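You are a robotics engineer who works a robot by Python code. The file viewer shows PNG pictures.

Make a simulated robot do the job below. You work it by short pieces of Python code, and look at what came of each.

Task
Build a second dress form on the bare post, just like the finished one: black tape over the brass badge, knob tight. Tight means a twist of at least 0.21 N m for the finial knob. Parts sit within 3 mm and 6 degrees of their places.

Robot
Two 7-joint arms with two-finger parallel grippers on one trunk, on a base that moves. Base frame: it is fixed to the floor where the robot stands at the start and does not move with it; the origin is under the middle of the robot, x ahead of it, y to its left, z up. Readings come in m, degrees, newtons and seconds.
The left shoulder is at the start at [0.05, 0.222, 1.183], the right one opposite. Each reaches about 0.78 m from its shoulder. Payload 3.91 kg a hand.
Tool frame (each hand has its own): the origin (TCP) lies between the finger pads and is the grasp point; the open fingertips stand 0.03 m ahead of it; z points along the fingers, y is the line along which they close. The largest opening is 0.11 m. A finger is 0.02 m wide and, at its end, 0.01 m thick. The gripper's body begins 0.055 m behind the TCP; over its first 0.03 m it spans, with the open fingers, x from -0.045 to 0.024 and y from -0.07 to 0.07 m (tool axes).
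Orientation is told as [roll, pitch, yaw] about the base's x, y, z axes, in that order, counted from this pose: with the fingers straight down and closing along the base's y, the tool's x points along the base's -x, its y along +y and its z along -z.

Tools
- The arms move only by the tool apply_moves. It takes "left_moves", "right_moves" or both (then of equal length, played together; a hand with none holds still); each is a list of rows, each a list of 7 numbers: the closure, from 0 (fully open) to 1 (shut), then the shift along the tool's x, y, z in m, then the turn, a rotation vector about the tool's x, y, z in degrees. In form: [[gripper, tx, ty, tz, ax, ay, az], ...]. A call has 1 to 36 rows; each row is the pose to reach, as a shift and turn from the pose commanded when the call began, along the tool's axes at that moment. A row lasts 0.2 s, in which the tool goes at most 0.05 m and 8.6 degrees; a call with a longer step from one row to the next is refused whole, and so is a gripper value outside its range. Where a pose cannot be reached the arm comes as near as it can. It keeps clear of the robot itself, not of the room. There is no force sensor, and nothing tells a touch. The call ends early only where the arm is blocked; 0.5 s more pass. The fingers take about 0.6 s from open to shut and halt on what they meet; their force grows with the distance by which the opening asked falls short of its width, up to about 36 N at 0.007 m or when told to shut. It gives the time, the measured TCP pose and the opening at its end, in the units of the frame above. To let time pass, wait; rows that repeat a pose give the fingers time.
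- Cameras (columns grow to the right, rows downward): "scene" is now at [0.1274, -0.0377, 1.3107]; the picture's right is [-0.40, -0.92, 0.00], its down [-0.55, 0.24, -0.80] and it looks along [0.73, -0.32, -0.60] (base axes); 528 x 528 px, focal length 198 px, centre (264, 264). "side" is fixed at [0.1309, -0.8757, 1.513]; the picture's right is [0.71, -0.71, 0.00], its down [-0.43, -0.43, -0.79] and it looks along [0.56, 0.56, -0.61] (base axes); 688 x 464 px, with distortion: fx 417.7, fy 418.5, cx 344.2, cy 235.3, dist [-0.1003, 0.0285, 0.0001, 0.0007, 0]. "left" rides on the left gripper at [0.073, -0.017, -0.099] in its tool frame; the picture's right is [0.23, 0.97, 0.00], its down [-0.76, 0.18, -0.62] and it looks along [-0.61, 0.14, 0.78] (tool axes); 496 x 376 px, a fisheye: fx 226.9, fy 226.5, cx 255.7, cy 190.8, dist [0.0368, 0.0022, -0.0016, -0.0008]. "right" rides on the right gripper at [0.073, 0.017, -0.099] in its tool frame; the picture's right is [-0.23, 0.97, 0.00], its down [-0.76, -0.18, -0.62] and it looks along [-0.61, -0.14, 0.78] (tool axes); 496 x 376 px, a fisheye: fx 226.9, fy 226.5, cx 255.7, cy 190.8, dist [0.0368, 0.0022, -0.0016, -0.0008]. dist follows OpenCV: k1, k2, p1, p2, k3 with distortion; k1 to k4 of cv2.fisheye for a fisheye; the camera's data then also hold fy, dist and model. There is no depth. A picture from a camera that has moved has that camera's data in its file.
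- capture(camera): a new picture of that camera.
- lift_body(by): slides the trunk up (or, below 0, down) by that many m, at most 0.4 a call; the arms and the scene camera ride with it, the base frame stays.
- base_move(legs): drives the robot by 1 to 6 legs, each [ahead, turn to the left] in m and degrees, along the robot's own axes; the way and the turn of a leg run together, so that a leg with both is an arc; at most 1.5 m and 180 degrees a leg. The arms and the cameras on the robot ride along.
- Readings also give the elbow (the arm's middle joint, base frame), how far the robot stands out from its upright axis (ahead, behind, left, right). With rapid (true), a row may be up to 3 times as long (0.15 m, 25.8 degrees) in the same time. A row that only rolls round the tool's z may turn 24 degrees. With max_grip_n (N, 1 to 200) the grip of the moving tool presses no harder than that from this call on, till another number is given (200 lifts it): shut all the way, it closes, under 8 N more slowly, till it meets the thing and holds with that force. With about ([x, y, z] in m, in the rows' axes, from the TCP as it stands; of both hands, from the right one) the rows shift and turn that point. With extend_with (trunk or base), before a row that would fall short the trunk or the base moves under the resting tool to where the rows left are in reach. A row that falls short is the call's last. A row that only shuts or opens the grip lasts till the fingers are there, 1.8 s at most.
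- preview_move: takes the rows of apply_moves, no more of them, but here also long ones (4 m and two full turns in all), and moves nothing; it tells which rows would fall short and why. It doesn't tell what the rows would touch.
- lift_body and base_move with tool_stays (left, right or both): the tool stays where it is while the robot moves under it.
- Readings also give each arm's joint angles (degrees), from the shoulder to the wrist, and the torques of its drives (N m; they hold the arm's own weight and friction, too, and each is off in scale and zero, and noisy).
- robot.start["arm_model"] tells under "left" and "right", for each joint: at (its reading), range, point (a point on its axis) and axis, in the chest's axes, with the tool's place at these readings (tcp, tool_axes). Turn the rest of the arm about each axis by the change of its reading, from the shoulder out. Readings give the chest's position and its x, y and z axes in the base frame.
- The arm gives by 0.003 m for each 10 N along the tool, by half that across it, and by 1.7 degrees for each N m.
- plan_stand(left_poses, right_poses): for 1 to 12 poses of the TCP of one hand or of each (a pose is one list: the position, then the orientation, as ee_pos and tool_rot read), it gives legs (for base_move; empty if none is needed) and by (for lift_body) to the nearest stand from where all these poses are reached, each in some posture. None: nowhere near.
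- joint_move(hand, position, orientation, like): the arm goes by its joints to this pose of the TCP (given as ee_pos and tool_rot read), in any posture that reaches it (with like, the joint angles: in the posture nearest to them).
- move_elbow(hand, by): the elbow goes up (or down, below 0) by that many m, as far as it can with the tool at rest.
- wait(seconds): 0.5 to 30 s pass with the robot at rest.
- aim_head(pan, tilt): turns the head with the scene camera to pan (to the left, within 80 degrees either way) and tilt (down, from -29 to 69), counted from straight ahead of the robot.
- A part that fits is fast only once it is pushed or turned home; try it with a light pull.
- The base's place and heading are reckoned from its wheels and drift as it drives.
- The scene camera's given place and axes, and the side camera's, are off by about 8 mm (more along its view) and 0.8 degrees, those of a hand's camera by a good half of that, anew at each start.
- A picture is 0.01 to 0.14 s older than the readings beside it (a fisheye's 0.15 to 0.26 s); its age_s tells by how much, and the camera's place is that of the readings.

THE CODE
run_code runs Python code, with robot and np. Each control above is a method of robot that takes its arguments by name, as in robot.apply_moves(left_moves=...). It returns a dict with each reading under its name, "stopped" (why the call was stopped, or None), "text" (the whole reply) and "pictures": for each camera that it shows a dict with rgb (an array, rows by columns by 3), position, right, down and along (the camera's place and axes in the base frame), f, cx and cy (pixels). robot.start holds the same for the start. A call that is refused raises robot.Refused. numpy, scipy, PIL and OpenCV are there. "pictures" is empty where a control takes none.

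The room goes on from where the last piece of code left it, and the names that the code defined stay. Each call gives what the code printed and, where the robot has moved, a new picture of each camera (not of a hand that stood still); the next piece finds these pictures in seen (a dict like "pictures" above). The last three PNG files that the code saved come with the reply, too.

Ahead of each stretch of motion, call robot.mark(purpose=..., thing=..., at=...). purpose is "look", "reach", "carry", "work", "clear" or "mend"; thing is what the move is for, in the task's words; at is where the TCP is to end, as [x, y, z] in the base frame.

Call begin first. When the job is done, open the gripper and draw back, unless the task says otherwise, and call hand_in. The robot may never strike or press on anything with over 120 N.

Request:
begin()

```text
The code runs in /workdir/runs/start0.
t: 0.0
left_ee_pos: [0.4032, 0.011, 1.1838]
left_tool_rot: [-0.1, -0.1, 0.0]
left_gripper_width: 0.1102
left_joint angles: [121.6, 14.6, -94.2, 86.5, 120.3, -95.7, 72.4]
left_joint torques: [11.56, 2.32, 4.95, -3.06, 0.02, 0.05, 0.0]
left_elbow: [0.301, 0.2751, 1.3347]
right_ee_pos: [0.3288, -0.3309, 1.1934]
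right_tool_rot: [0.0, 0.0, 0.1]
right_gripper_width: 0.1099
right_joint angles: [-3.6, 121.7, 25.8, 112.4, -52.6, 95.1, -147.5]
right_joint torques: [4.45, 5.63, 3.06, -3.14, 0.06, -0.02, 0.0]
right_elbow: [0.0771, -0.4693, 1.345]
trunk travel left (down, up): [-0.425, 0.057]
robot x, y, heading: [0.0045, -0.0013, 0.1]
stands out: [0.448, 0.293, 0.336, 0.545]
chest position: [0.0005, -0.0006, 1.1829]
chest axes: [[1.0, 0.0, 0.0], [0.0, 1.0, 0.0], [0.0, 0.0, 1.0]]
head pan, tilt: [-23.3, 37.1]
at 0 s; pictures: scene, right, left, side
```

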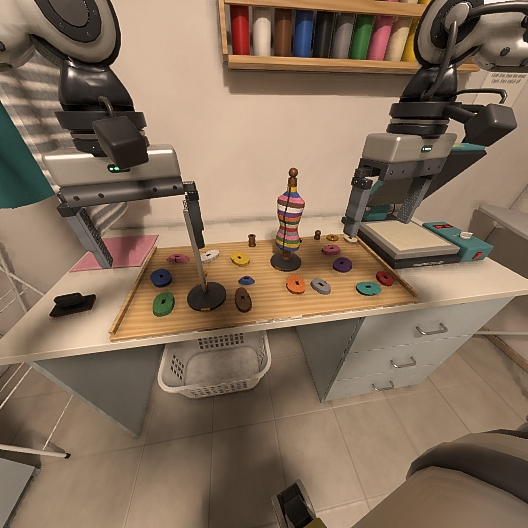

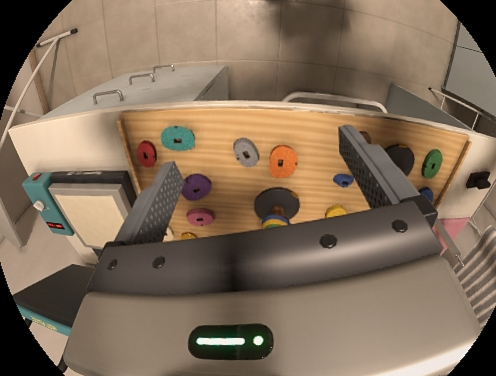

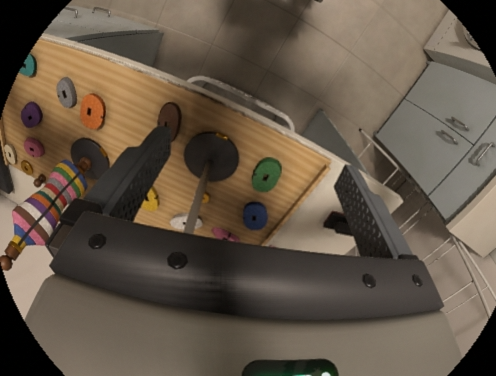

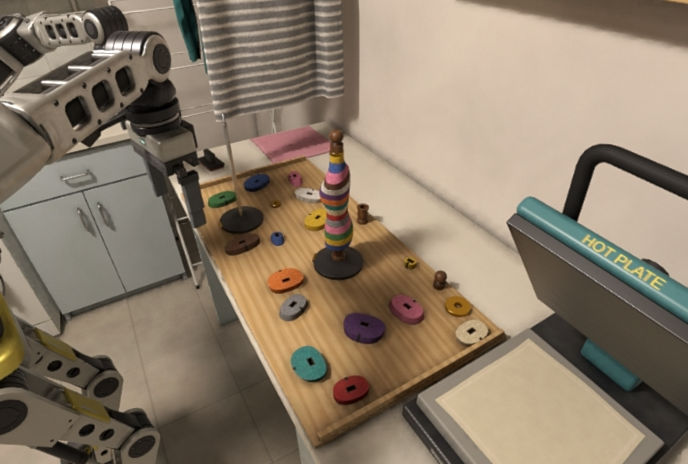

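```python
import cv2, os, json
from PIL import Image
print(robot.start.keys())
for k,v in robot.start['pictures'].items():
    print(k, {kk:(vv if kk!='rgb' else vv.shape) for kk,vv in v.items()})
print(robot.start['arm_model'])
def crop(p, x0,y0,x1,y1, s, name):
    im = p['rgb'] if isinstance(p,dict) else p
    c = im[y0:y1,x0:x1]
    c = cv2.resize(c,None,fx=s,fy=s,interpolation=cv2.INTER_CUBIC)
    Image.fromarray(c).save(name)
P0=robot.start['pictures']
crop(P0['scene'],100,150,430,350,4,'a.png')
crop(P0['side'],180,100,520,450,3.5,'b.png')
crop(P0['left'],0,30,350,300,4,'c.png')
```

```text
dict_keys(['stopped', 'text', 't', 'left_ee_pos', 'left_tool_rot', 'left_gripper_width', 'left_joint angles', 'left_joint torques', 'left_elbow', 'right_ee_pos', 'right_tool_rot', 'right_gripper_width', 'right_joint angles', 'right_joint torques', 'right_elbow', 'trunk travel left (down, up)', 'robot x, y, heading', 'stands out', 'chest position', 'chest axes', 'head pan, tilt', 'pictures', 'arm_model'])
scene {'position': array([ 0.1274, -0.0377,  1.3107]), 'right': array([-0.3955, -0.9185,  0.    ]), 'down': array([-0.5545,  0.2388, -0.7972]), 'along': array([ 0.7322, -0.3153, -0.6038]), 'f': 198.5, 'cx': 264.0, 'cy': 264.0, 'age_s': 0.09, 'rgb': (528, 528, 3)}
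right {'position': array([ 0.2553, -0.314 ,  1.2908]), 'right': array([ 0.2268,  0.9739, -0.0013]), 'down': array([ 0.7604, -0.1763,  0.625 ]), 'along': array([ 0.6085, -0.1427, -0.7806]), 'f': 226.9, 'cx': 255.7, 'cy': 190.8, 'fy': 226.5, 'dist': array([ 0.0368,  0.0022, -0.0016, -0.0008]), 'model': 'fisheye', 'age_s': 0.181, 'rgb': (376, 496, 3)}
left {'position': array([ 0.3311, -0.0069,  1.2826]), 'right': array([-0.2288,  0.9735, -0.001 ]), 'down': array([0.7612, 0.1795, 0.6232]), 'along': array([ 0.6069,  0.1418, -0.7821]), 'f': 226.9, 'cx': 255.7, 'cy': 190.8, 'fy': 226.5, 'dist': array([ 0.0368,  0.0022, -0.0016, -0.0008]), 'model': 'fisheye', 'age_s': 0.226, 'rgb': (376, 496, 3)}
side {'position': array([ 0.1309, -0.8757,  1.513 ]), 'right': array([ 0.7072, -0.707 ,  0.    ]), 'down': array([-0.4308, -0.4309, -0.7929]), 'along': array([ 0.5606,  0.5608, -0.6093]), 'f': 417.7, 'cx': 344.2, 'cy': 235.3, 'fy': 418.5, 'dist': array([-1.003e-01,  2.850e-02,  1.000e-04,  7.000e-04,  0.000e+00]), 'model': 'radial', 'age_s': 0.081, 'rgb': (464, 688, 3)}
{'left': {'at': [121.62, 14.55, -94.24, 86.51, 120.32, -95.69, 72.36], 'range': [[-66.0, 170.0], [-23.0, 147.0], [-147.0, 147.0], [2.0, 144.0], [-164.0, 164.0], [-115.0, 115.0], [-172.0, 172.0]], 'point': [[0.05, 0.1578, 0.0], [0.05, 0.2222, 0.0], [0.1236, 0.2447, 0.0453], [0.3003, 0.2777, 0.1524], [0.3443, 0.1965, 0.1716], [0.4034, 0.0108, 0.191], [0.4034, 0.0108, 0.136]], 'axis': [[0.0, -1.0, 0.0], [-0.5243, 0.0, 0.8515], [-0.8242, -0.2512, -0.5075], [0.5071, 0.0716, -0.8589], [-0.3019, 0.9482, -0.0992], [-0.9529, -0.3034, 0.0], [0.0, 0.0001, 1.0]], 'slides': [False, False, False, False, False, False, False], 'tcp': [0.4034, 0.0108, 0.001], 'tool_axes': [[-1.0, -0.0004, 0.0], [-0.0004, 1.0, -0.0001], [0.0, -0.0001, -1.0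]]}, 'right': {'at': [-3.62, 121.72, 25.81, 112.4, -52.63, 95.1, -147.5], 'range': [[-66.0, 170.0], [-23.0, 147.0], [-147.0, 147.0], [2.0, 144.0], [-164.0, 164.0], [-115.0, 115.0], [-172.0, 172.0]], 'point': [[0.05, -0.1578, 0.0], [0.05, -0.2222, 0.0], [0.053, -0.2982, 0.0468], [0.0783, -0.4708, 0.1624], [0.1633, -0.4354, 0.1827], [0.3278, -0.3305, 0.2002], [0.3278, -0.3305, 0.1452]], 'axis': [[0.0, -1.0, 0.0], [-0.998, 0.0, 0.0631], [0.0332, -0.8506, 0.5247], [-0.3863, 0.4733, 0.7917], [0.8396, 0.5358, 0.0893], [-0.538, 0.843, 0.0002], [0.0002, 0.0004, -1.0]], 'slides': [False, False, False, False, False, False, False], 'tcp': [0.3278, -0.3304, 0.0102], 'tool_axes': [[-1.0, -0.0007, -0.0002], [-0.0007, 1.0, 0.0004], [0.0002, 0.0004, -1.0]]}}
at 0 s; pictures: a.png, b.png, c.png
```

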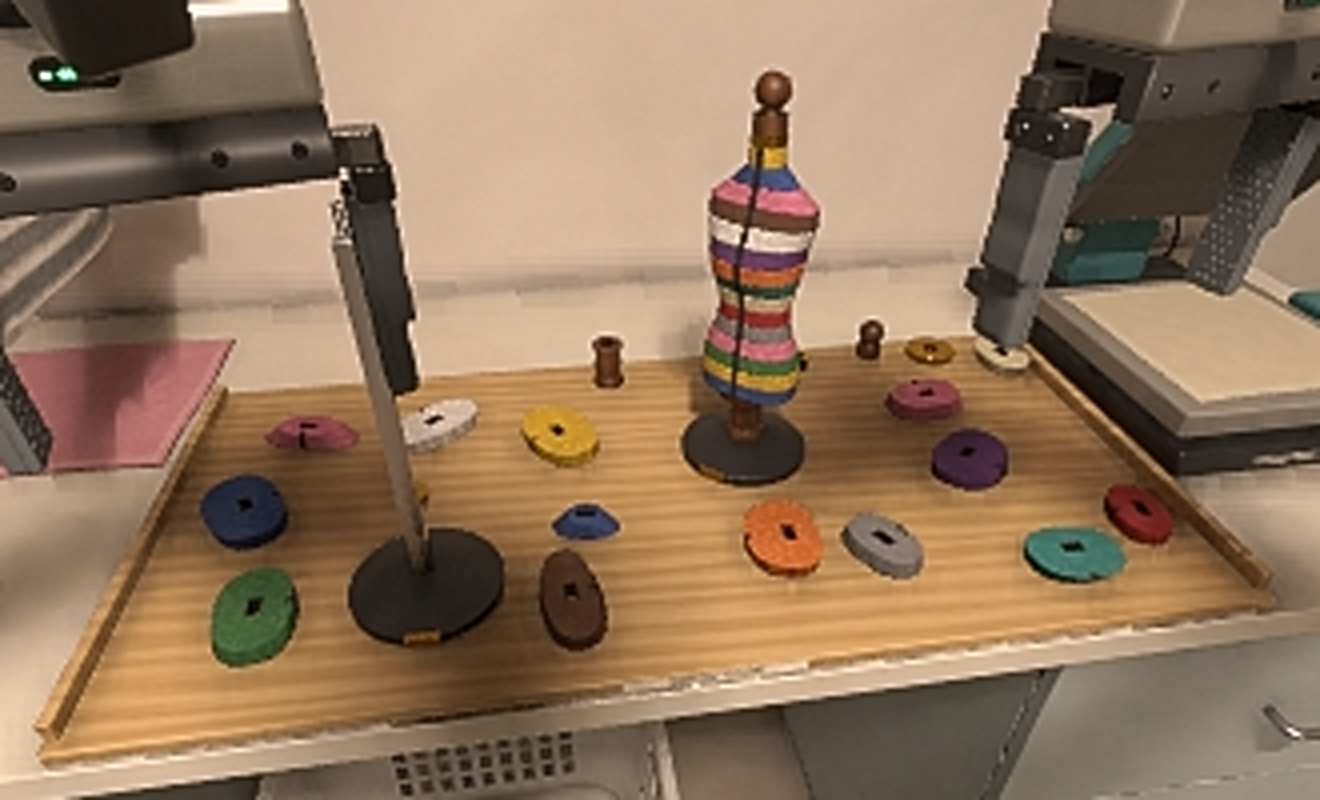

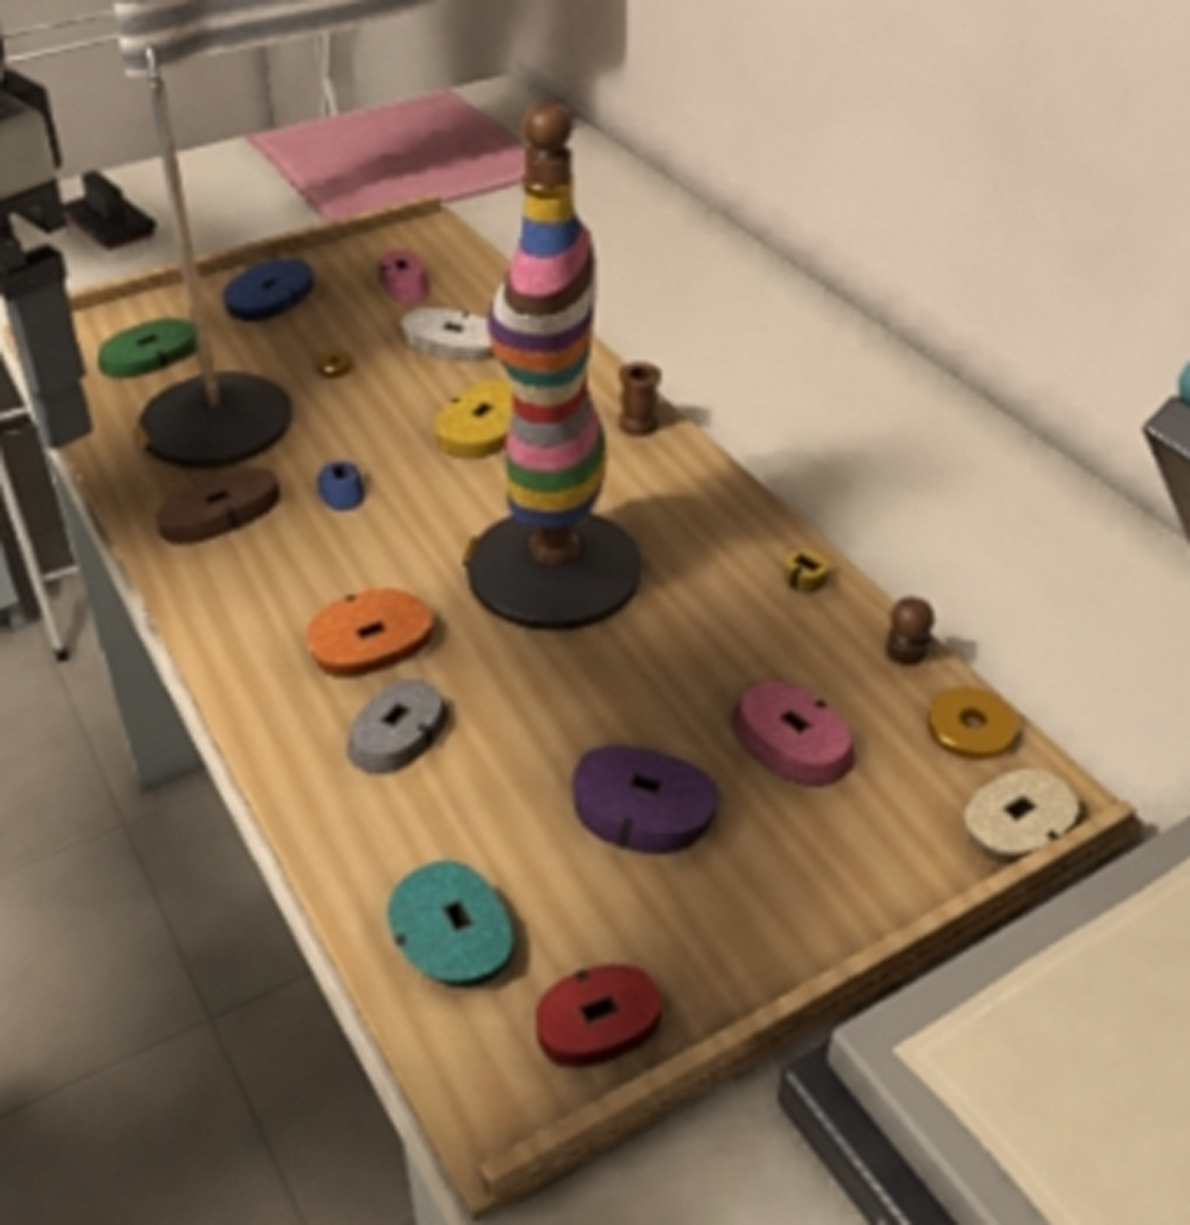

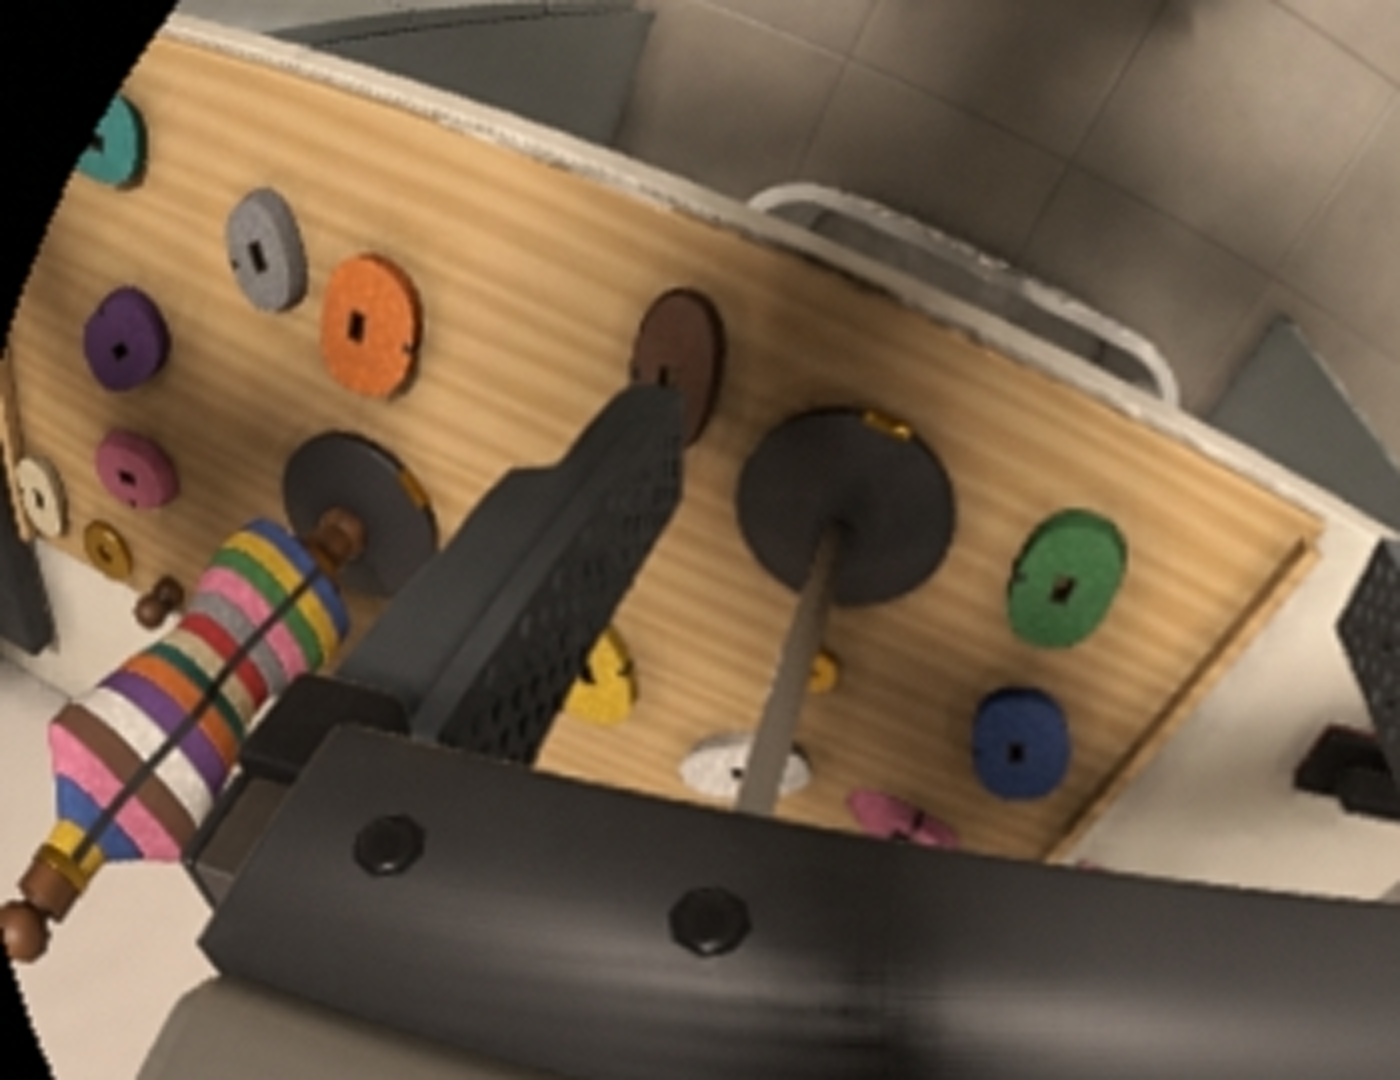

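```python
crop(P0['scene'],260,160,320,280,10,'a.png')
crop(P0['side'],300,120,380,290,8,'b.png')
crop(P0['left'],0,130,120,280,8,'c.png')
```

```text
at 0 s; pictures: a.png, b.png, c.png
```

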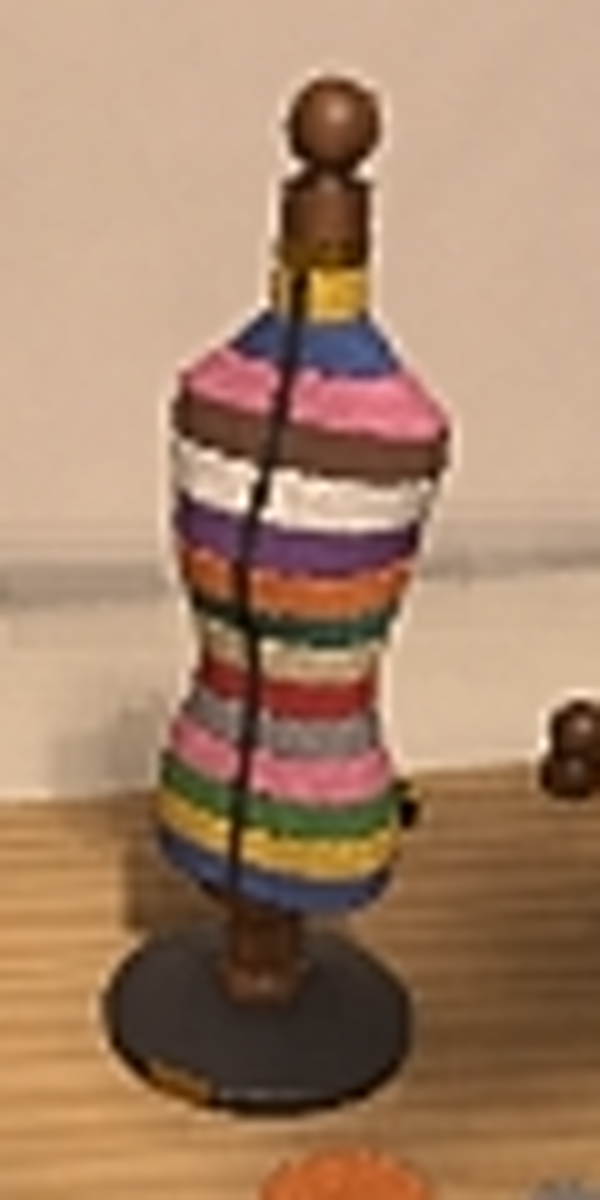

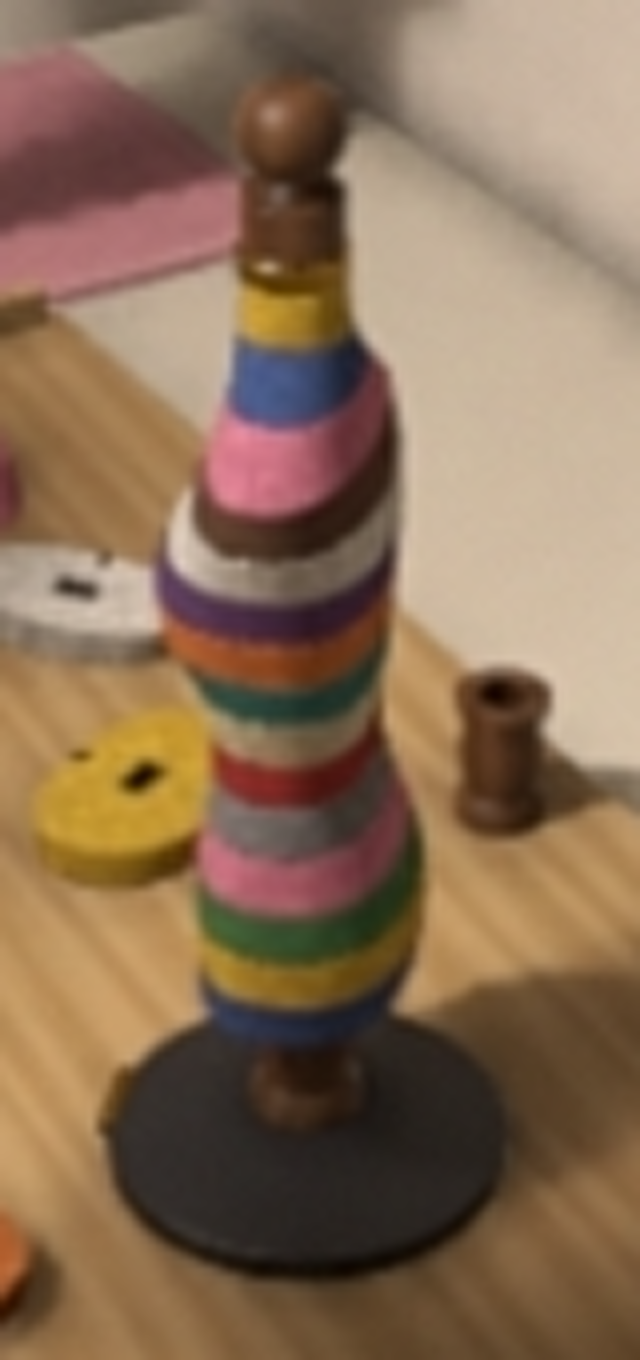

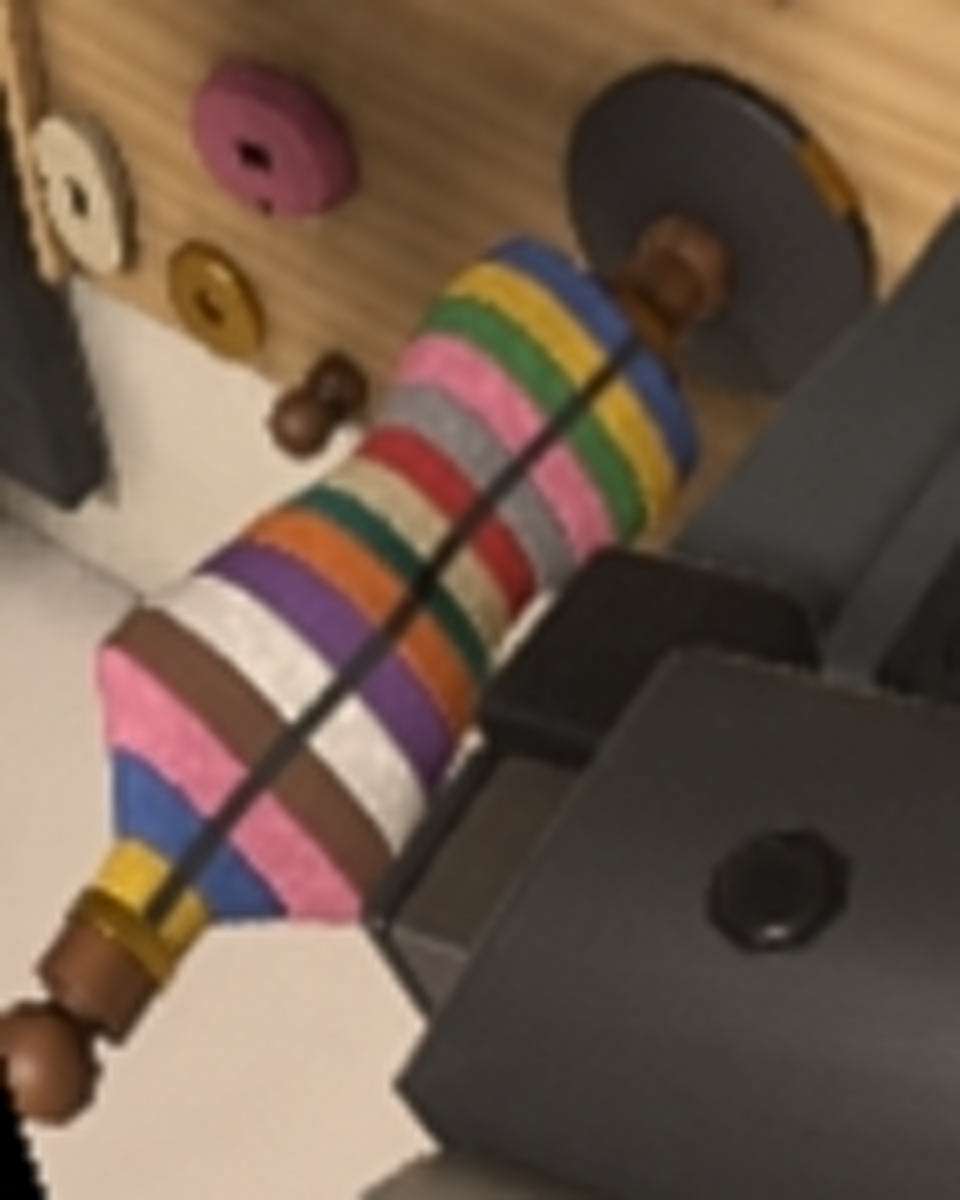

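```python
from scipy.spatial.transform import Rotation as Rot
from scipy.optimize import least_squares
def camR(p): return np.array([p['right'],p['down'],p['along']],float)
def project(p,X):
    X=np.atleast_2d(np.asarray(X,float))
    c=(X-p['position'])@camR(p).T
    return projc(p,c)
def projc(p,c):
    m=p.get('model'); f=p['f']; fy=p.get('fy',f)
    if m=='fisheye':
        r=np.hypot(c[:,0],c[:,1]); th=np.arctan2(r,c[:,2]); k=p['dist']
        thd=th*(1+k[0]*th**2+k[1]*th**4+k[2]*th**6+k[3]*th**8)
        s=thd/np.maximum(r,1e-12); x=c[:,0]*s; y=c[:,1]*s
    else:
        x=c[:,0]/c[:,2]; y=c[:,1]/c[:,2]
        if m=='radial':
            k1,k2,p1,p2,k3=p['dist']; r2=x*x+y*y; d=1+k1*r2+k2*r2**2+k3*r2**3
            x,y=x*d+2*p1*x*y+p2*(r2+2*x*x), y*d+p1*(r2+2*y*y)+2*p2*x*y
    return np.stack([f*x+p['cx'],fy*y+p['cy']],1)
def rayc(p,uv):
    uv=np.atleast_2d(np.asarray(uv,float))
    m=p.get('model'); f=p['f']; fy=p.get('fy',f)
    x=(uv[:,0]-p['cx'])/f; y=(uv[:,1]-p['cy'])/fy
    if m=='fisheye':
        thd=np.hypot(x,y); th=thd.copy(); k=p['dist']
        for i in range(20):
            th=thd/(1+k[0]*th**2+k[1]*th**4+k[2]*th**6+k[3]*th**8)
        s=np.sin(th)/np.maximum(thd,1e-12)
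        c=np.stack([x*s,y*s,np.cos(th)],1)
    else:
        if m=='radial':
            k1,k2,p1,p2,k3=p['dist']; x0,y0=x.copy(),y.copy()
            for i in range(30):
                r2=x*x+y*y; d=1+k1*r2+k2*r2**2+k3*r2**3
                x,y=(x0-2*p1*x*y-p2*(r2+2*x*x))/d,(y0-p1*(r2+2*y*y)-2*p2*x*y)/d
        c=np.stack([x,y,np.ones_like(x)],1); c/=np.linalg.norm(c,axis=1)[:,None]
    return c
def ray(p,uv): return rayc(p,uv)@camR(p)
def onz(p,uv,z):
    d=ray(p,uv); t=(z-p['position'][2])/d[:,2]
    return p['position']+d*t[:,None]
def tri(obs):
    A=np.zeros((3,3)); b=np.zeros(3)
    for p,uv in obs:
        d=ray(p,uv)[0]; M=np.eye(3)-np.outer(d,d); A+=M; b+=M@p['position']
    X=np.linalg.solve(A,b)
    return X,[np.round(project(p,X)[0]-uv,1) for p,uv in obs]
def gridcrop(p,x0,y0,x1,y1,s,name,step=10,pts=None):
    im = p['rgb'] if isinstance(p,dict) else p
    c = cv2.resize(im[y0:y1,x0:x1],None,fx=s,fy=s,interpolation=cv2.INTER_CUBIC).copy()
    for x in range((x0//step+1)*step,x1,step):
        X=int((x-x0+0.5)*s); cv2.line(c,(X,0),(X,8),(0,255,255),1); cv2.putText(c,str(x),(X-12,20),0,0.4,(0,255,255),1)
    for y in range((y0//step+1)*step,y1,step):
        Y=int((y-y0+0.5)*s); cv2.line(c,(0,Y),(8,Y),(0,255,255),1); cv2.putText(c,str(y),(10,Y+4),0,0.4,(0,255,255),1)
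    if pts is not None:
        for u,v in np.atleast_2d(pts):
            cv2.circle(c,(int((u-x0+0.5)*s),int((v-y0+0.5)*s)),1,(0,255,0),-1)
    if name: Image.fromarray(c).save(name)
    return c
# hole centres from first crops (crop px -> image px)
def sc(u,v): return np.array([100+u/4-0.5,150+v/4-0.5])
def sd(u,v): return np.array([180+u/3.5-0.5,100+v/3.5-0.5])
def lf(u,v): return np.array([0+u/4-0.5,30+v/4-0.5])
obs={'green':dict(scene=sc(254,606),side=sd(149,341),left=lf(1062,590)),
'blue':dict(scene=sc(245,504),side=sd(268,284),left=lf(1016,752)),
'pinkS':dict(scene=sc(307,426),side=sd(401,264)),
'white':dict(scene=sc(434,419),side=sd(453,327)),
'yellow':dict(scene=sc(557,430),side=sd(483,410)),
'blueS':dict(scene=sc(586,513),side=sd(339,471)),
'brown':dict(scene=sc(571,591),side=sd(217,497)),
'orange':dict(scene=sc(787,532),side=sd(370,629),left=lf(357,326)),
'gray':dict(scene=sc(882,537),side=sd(395,714),left=lf(256,257)),
'teal':dict(scene=sc(1073,547),side=sd(457,915)),
'red':dict(scene=sc(1140,508),side=sd(598,1008)),
'purple':dict(scene=sc(968,452),side=sd(646,784),left=lf(120,351)),
'pink':dict(scene=sc(926,393),side=sd(795,721),left=lf(127,478)),
'cream':dict(scene=sc(1002,352),side=sd(1020,808),left=lf(38,497)),
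'washerB':dict(scene=sc(929,348),side=sd(973,718),left=lf(105,552)),
'knobtop':dict(scene=sc(872,332),side=sd(912,617),left=lf(151,611)),
'spool':dict(scene=sc(607,342),side=sd(640,372)),
'refknob':dict(scene=sc(773,89),side=sd(548,126),left=lf(22,930)),
'postbase':dict(scene=sc(422,569),side=sd(213,402),left=lf(829,533)),
'posttop':dict(scene=sc(338,205),side=sd(152,52)),
'washerS':dict(side=sd(334,361),left=lf(818,671)),
}
for k,o in obs.items():
    X,e=tri([(P0[c],uv) for c,uv in o.items()]); print(k,X.round(4),e)
gridcrop(P0['right'],110,100,480,250,4,'a.png',20)
```

```text
green [0.5937 0.0741 0.8866] [array([-0.4,  0.5]), array([ 0.9, -1.1]), array([-0.3, -1.4])]
blue [0.7138 0.0771 0.8892] [array([-0.2,  0.2]), array([ 0.7, -1.3]), array([-0. , -1.6])]
pinkS [0.8131 0.0221 0.8875] [array([0.1, 0.3]), array([ 0.1, -0.4])]
white [ 0.7767 -0.0886  0.8879] [array([0.2, 0.4]), array([ 0.2, -0.6])]
yellow [ 0.7176 -0.1904  0.8852] [array([0.2, 0.4]), array([ 0.2, -0.5])]
blueS [ 0.5935 -0.176   0.8873] [array([0.2, 0.5]), array([ 0.3, -0.7])]
brown [ 0.5162 -0.1381  0.8868] [array([0.4, 0.9]), array([ 0.5, -1. ])]
orange [ 0.5103 -0.3167  0.8866] [array([1.1, 0.3]), array([ 0.8, -1.5]), array([ 1.2, -0.5])]
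gray [ 0.4759 -0.383   0.8864] [array([1.4, 0.3]), array([ 0.9, -1.7]), array([ 1.5, -0.4])]
teal [ 0.4102 -0.5118  0.882 ] [array([0.6, 0.9]), array([ 1. , -1.5])]
red [ 0.4239 -0.6001  0.8807] [array([0.7, 0.9]), array([ 1.1, -1.8])]
purple [ 0.5408 -0.5221  0.8848] [array([ 0.9, -0. ]), array([ 0.6, -1.3]), array([ 1.1, -0.4])]
pink [ 0.6364 -0.5514  0.8846] [array([ 0.8, -0.1]), array([ 0.4, -1.1]), array([ 1. , -0.4])]
cream [ 0.6713 -0.681   0.8841] [array([ 0.9, -0.1]), array([ 0. , -0.6]), array([0.9, 0.1])]
washerB [ 0.7166 -0.622   0.878 ] [array([1., 0.]), array([ 0. , -0.8]), array([1. , 0.3])]
knobtop [ 0.741  -0.5575  0.9004] [array([ 0.6, -0.1]), array([ 0.1, -0.5]), array([ 0.8, -0.1])]
spool [ 0.8011 -0.272   0.9179] [array([0.1, 0.3]), array([ 0.1, -0.4])]
refknob [ 0.6386 -0.3458  1.1856] [array([ 0.6, -1.1]), array([-0.2, -0. ]), array([ 1.4, -1. ])]
postbase [ 0.578  -0.046   0.8938] [array([ 1.1, -0.4]), array([ 1.2, -1.6]), array([ 2.1, -2.4])]
posttop [ 0.5734 -0.0465  1.1648] [array([-0.1, -0. ]), array([0. , 0.1])]
washerS [ 0.6872 -0.048   0.8791] [array([ 0.6, -0.9]), array([ 0.3, -1.3])]
at 0 s; pictures: a.png
```

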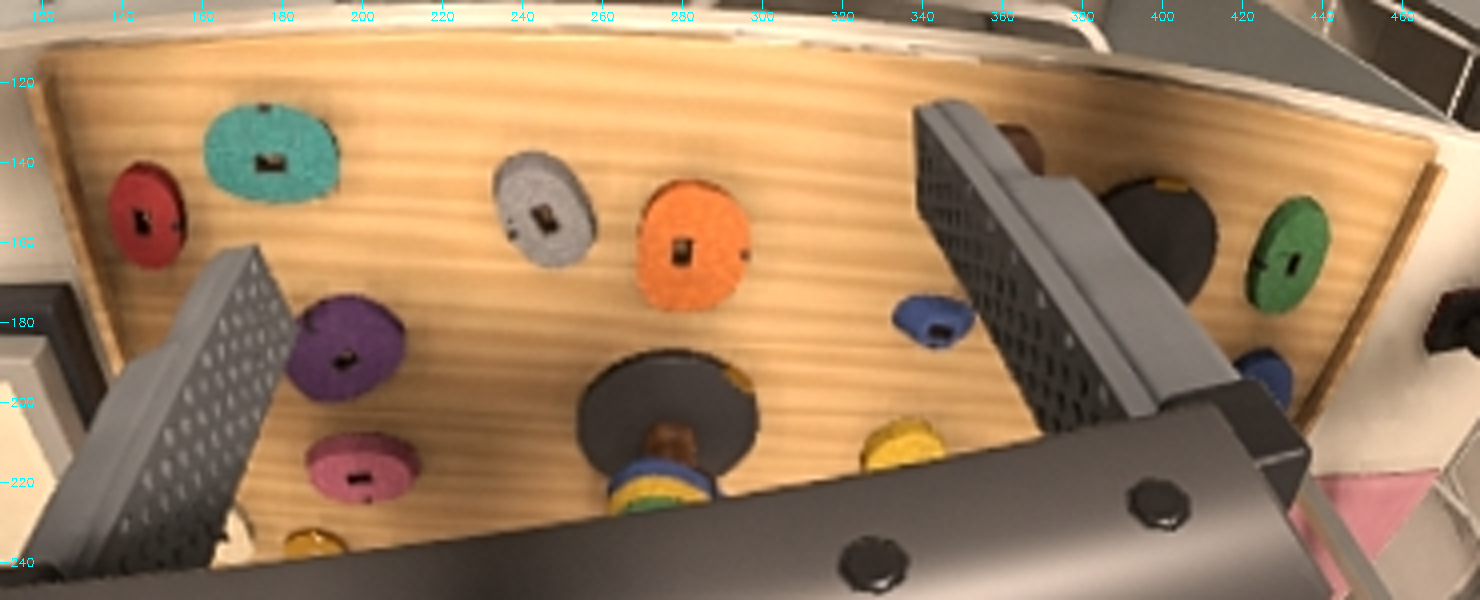

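```python
import time
def ortho(p,x0,x1,y0,y1,z,res=0.001,grid=0.05):
    xs=np.arange(x1,x0,-res); ys=np.arange(y1,y0,-res)
    X,Y=np.meshgrid(xs,ys,indexing='ij')
    uv=project(p,np.stack([X.ravel(),Y.ravel(),np.full(X.size,z)],1)).reshape(X.shape+(2,)).astype(np.float32)
    im=cv2.remap(p['rgb'],uv[...,0],uv[...,1],cv2.INTER_CUBIC)
    if grid:
        for x in np.arange(np.ceil(x0/grid)*grid,x1,grid):
            r=int(round((x1-x)/res)); cv2.line(im,(0,r),(8,r),(0,255,255),1); cv2.putText(im,'%.2f'%x,(10,r+4),0,0.4,(0,255,255),1)
        for y in np.arange(np.ceil(y0/grid)*grid,y1,grid):
            c=int(round((y1-y)/res)); cv2.line(im,(c,0),(c,8),(0,255,255),1); cv2.putText(im,'%.2f'%y,(c-16,20),0,0.4,(0,255,255),1)
    return im
Image.fromarray(ortho(P0['side'],0.25,0.95,-0.85,0.3,0.885,0.0008)).save('a.png')
Image.fromarray(ortho(P0['scene'],0.25,0.95,-0.85,0.3,0.885,0.0008)).save('b.png')
a=gridcrop(P0['side'],205,105,245,150,12,None); b=gridcrop(P0['scene'],165,185,205,230,12,None)
Image.fromarray(np.hstack([a,b])).save('c.png')
```

```text
at 0 s; pictures: a.png, b.png, c.png
```

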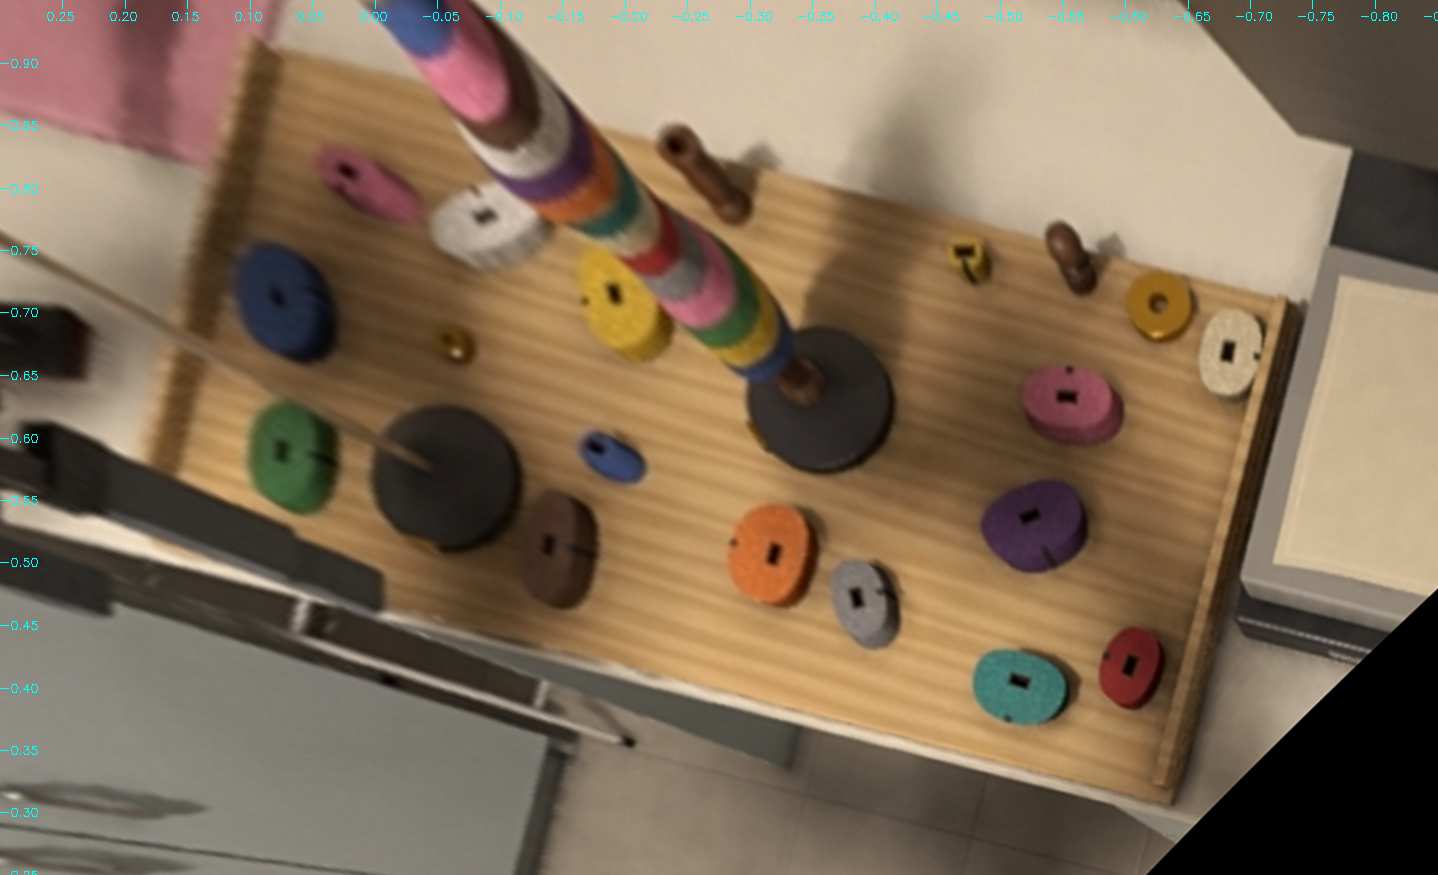

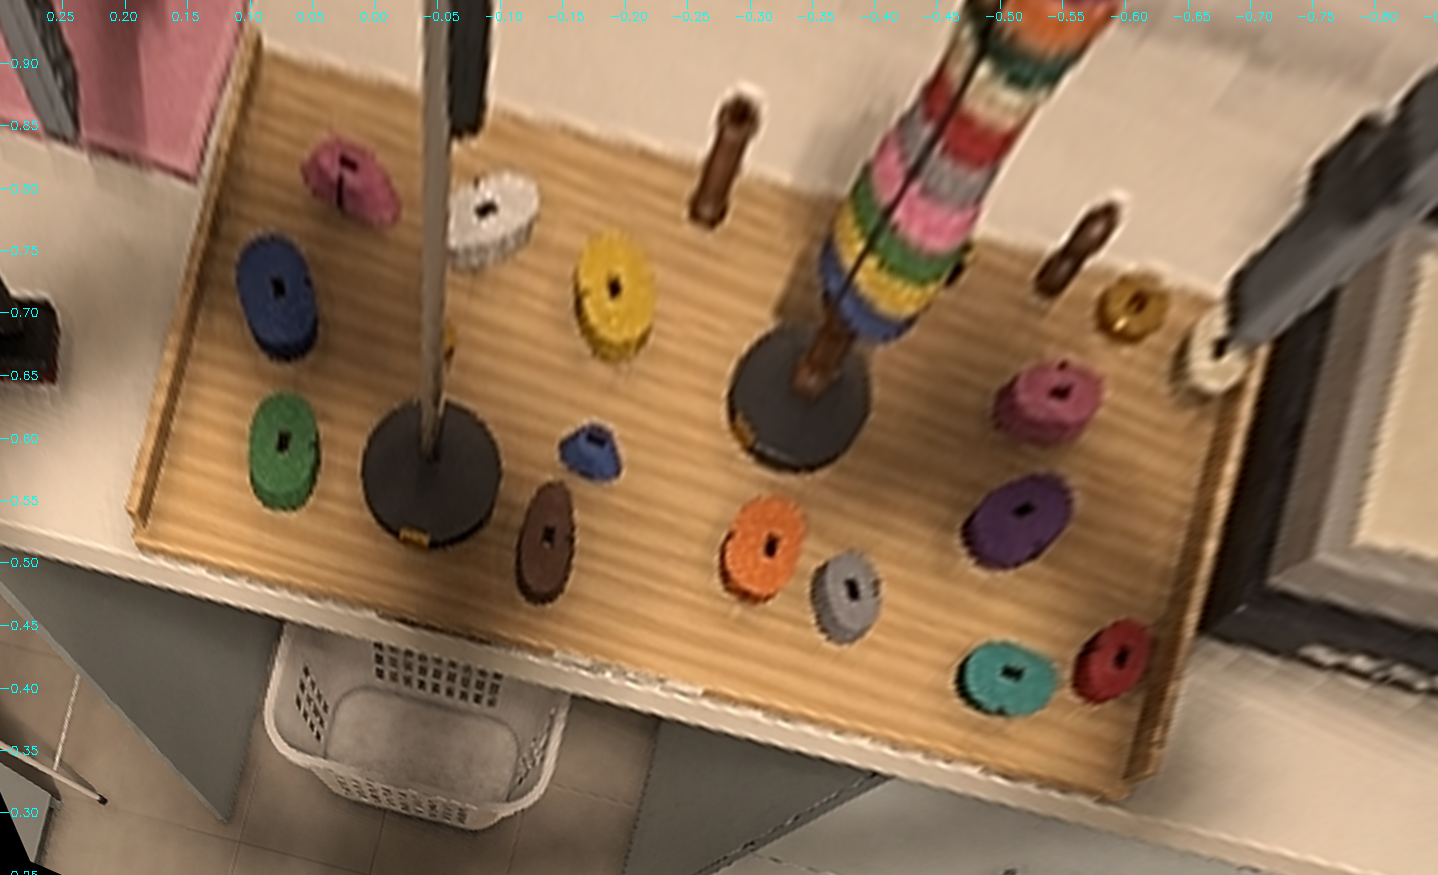

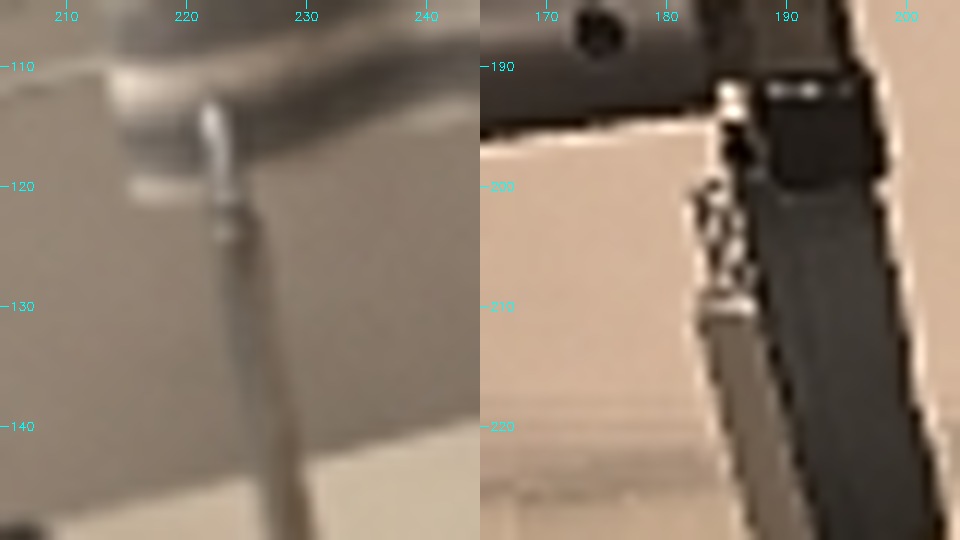

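```python
gridcrop(P0['scene'],330,60,528,280,5,'a.png',20)
gridcrop(P0['side'],0,20,260,240,5,'b.png',20)
gridcrop(P0['side'],390,130,688,464,3,'c.png',20)
print(onz(P0['scene'],[[293,484],[295,500]],0.1), onz(P0['side'],[[160,440],[122,382]],0.08))
```

```text
[[ 0.17612599 -0.18814666  0.1       ]
 [ 0.13612351 -0.17411791  0.1       ]] [[0.15228676 0.0662323  0.08      ]
 [0.14939588 0.39260541 0.08      ]]
at 0 s; pictures: a.png, b.png, c.png
```

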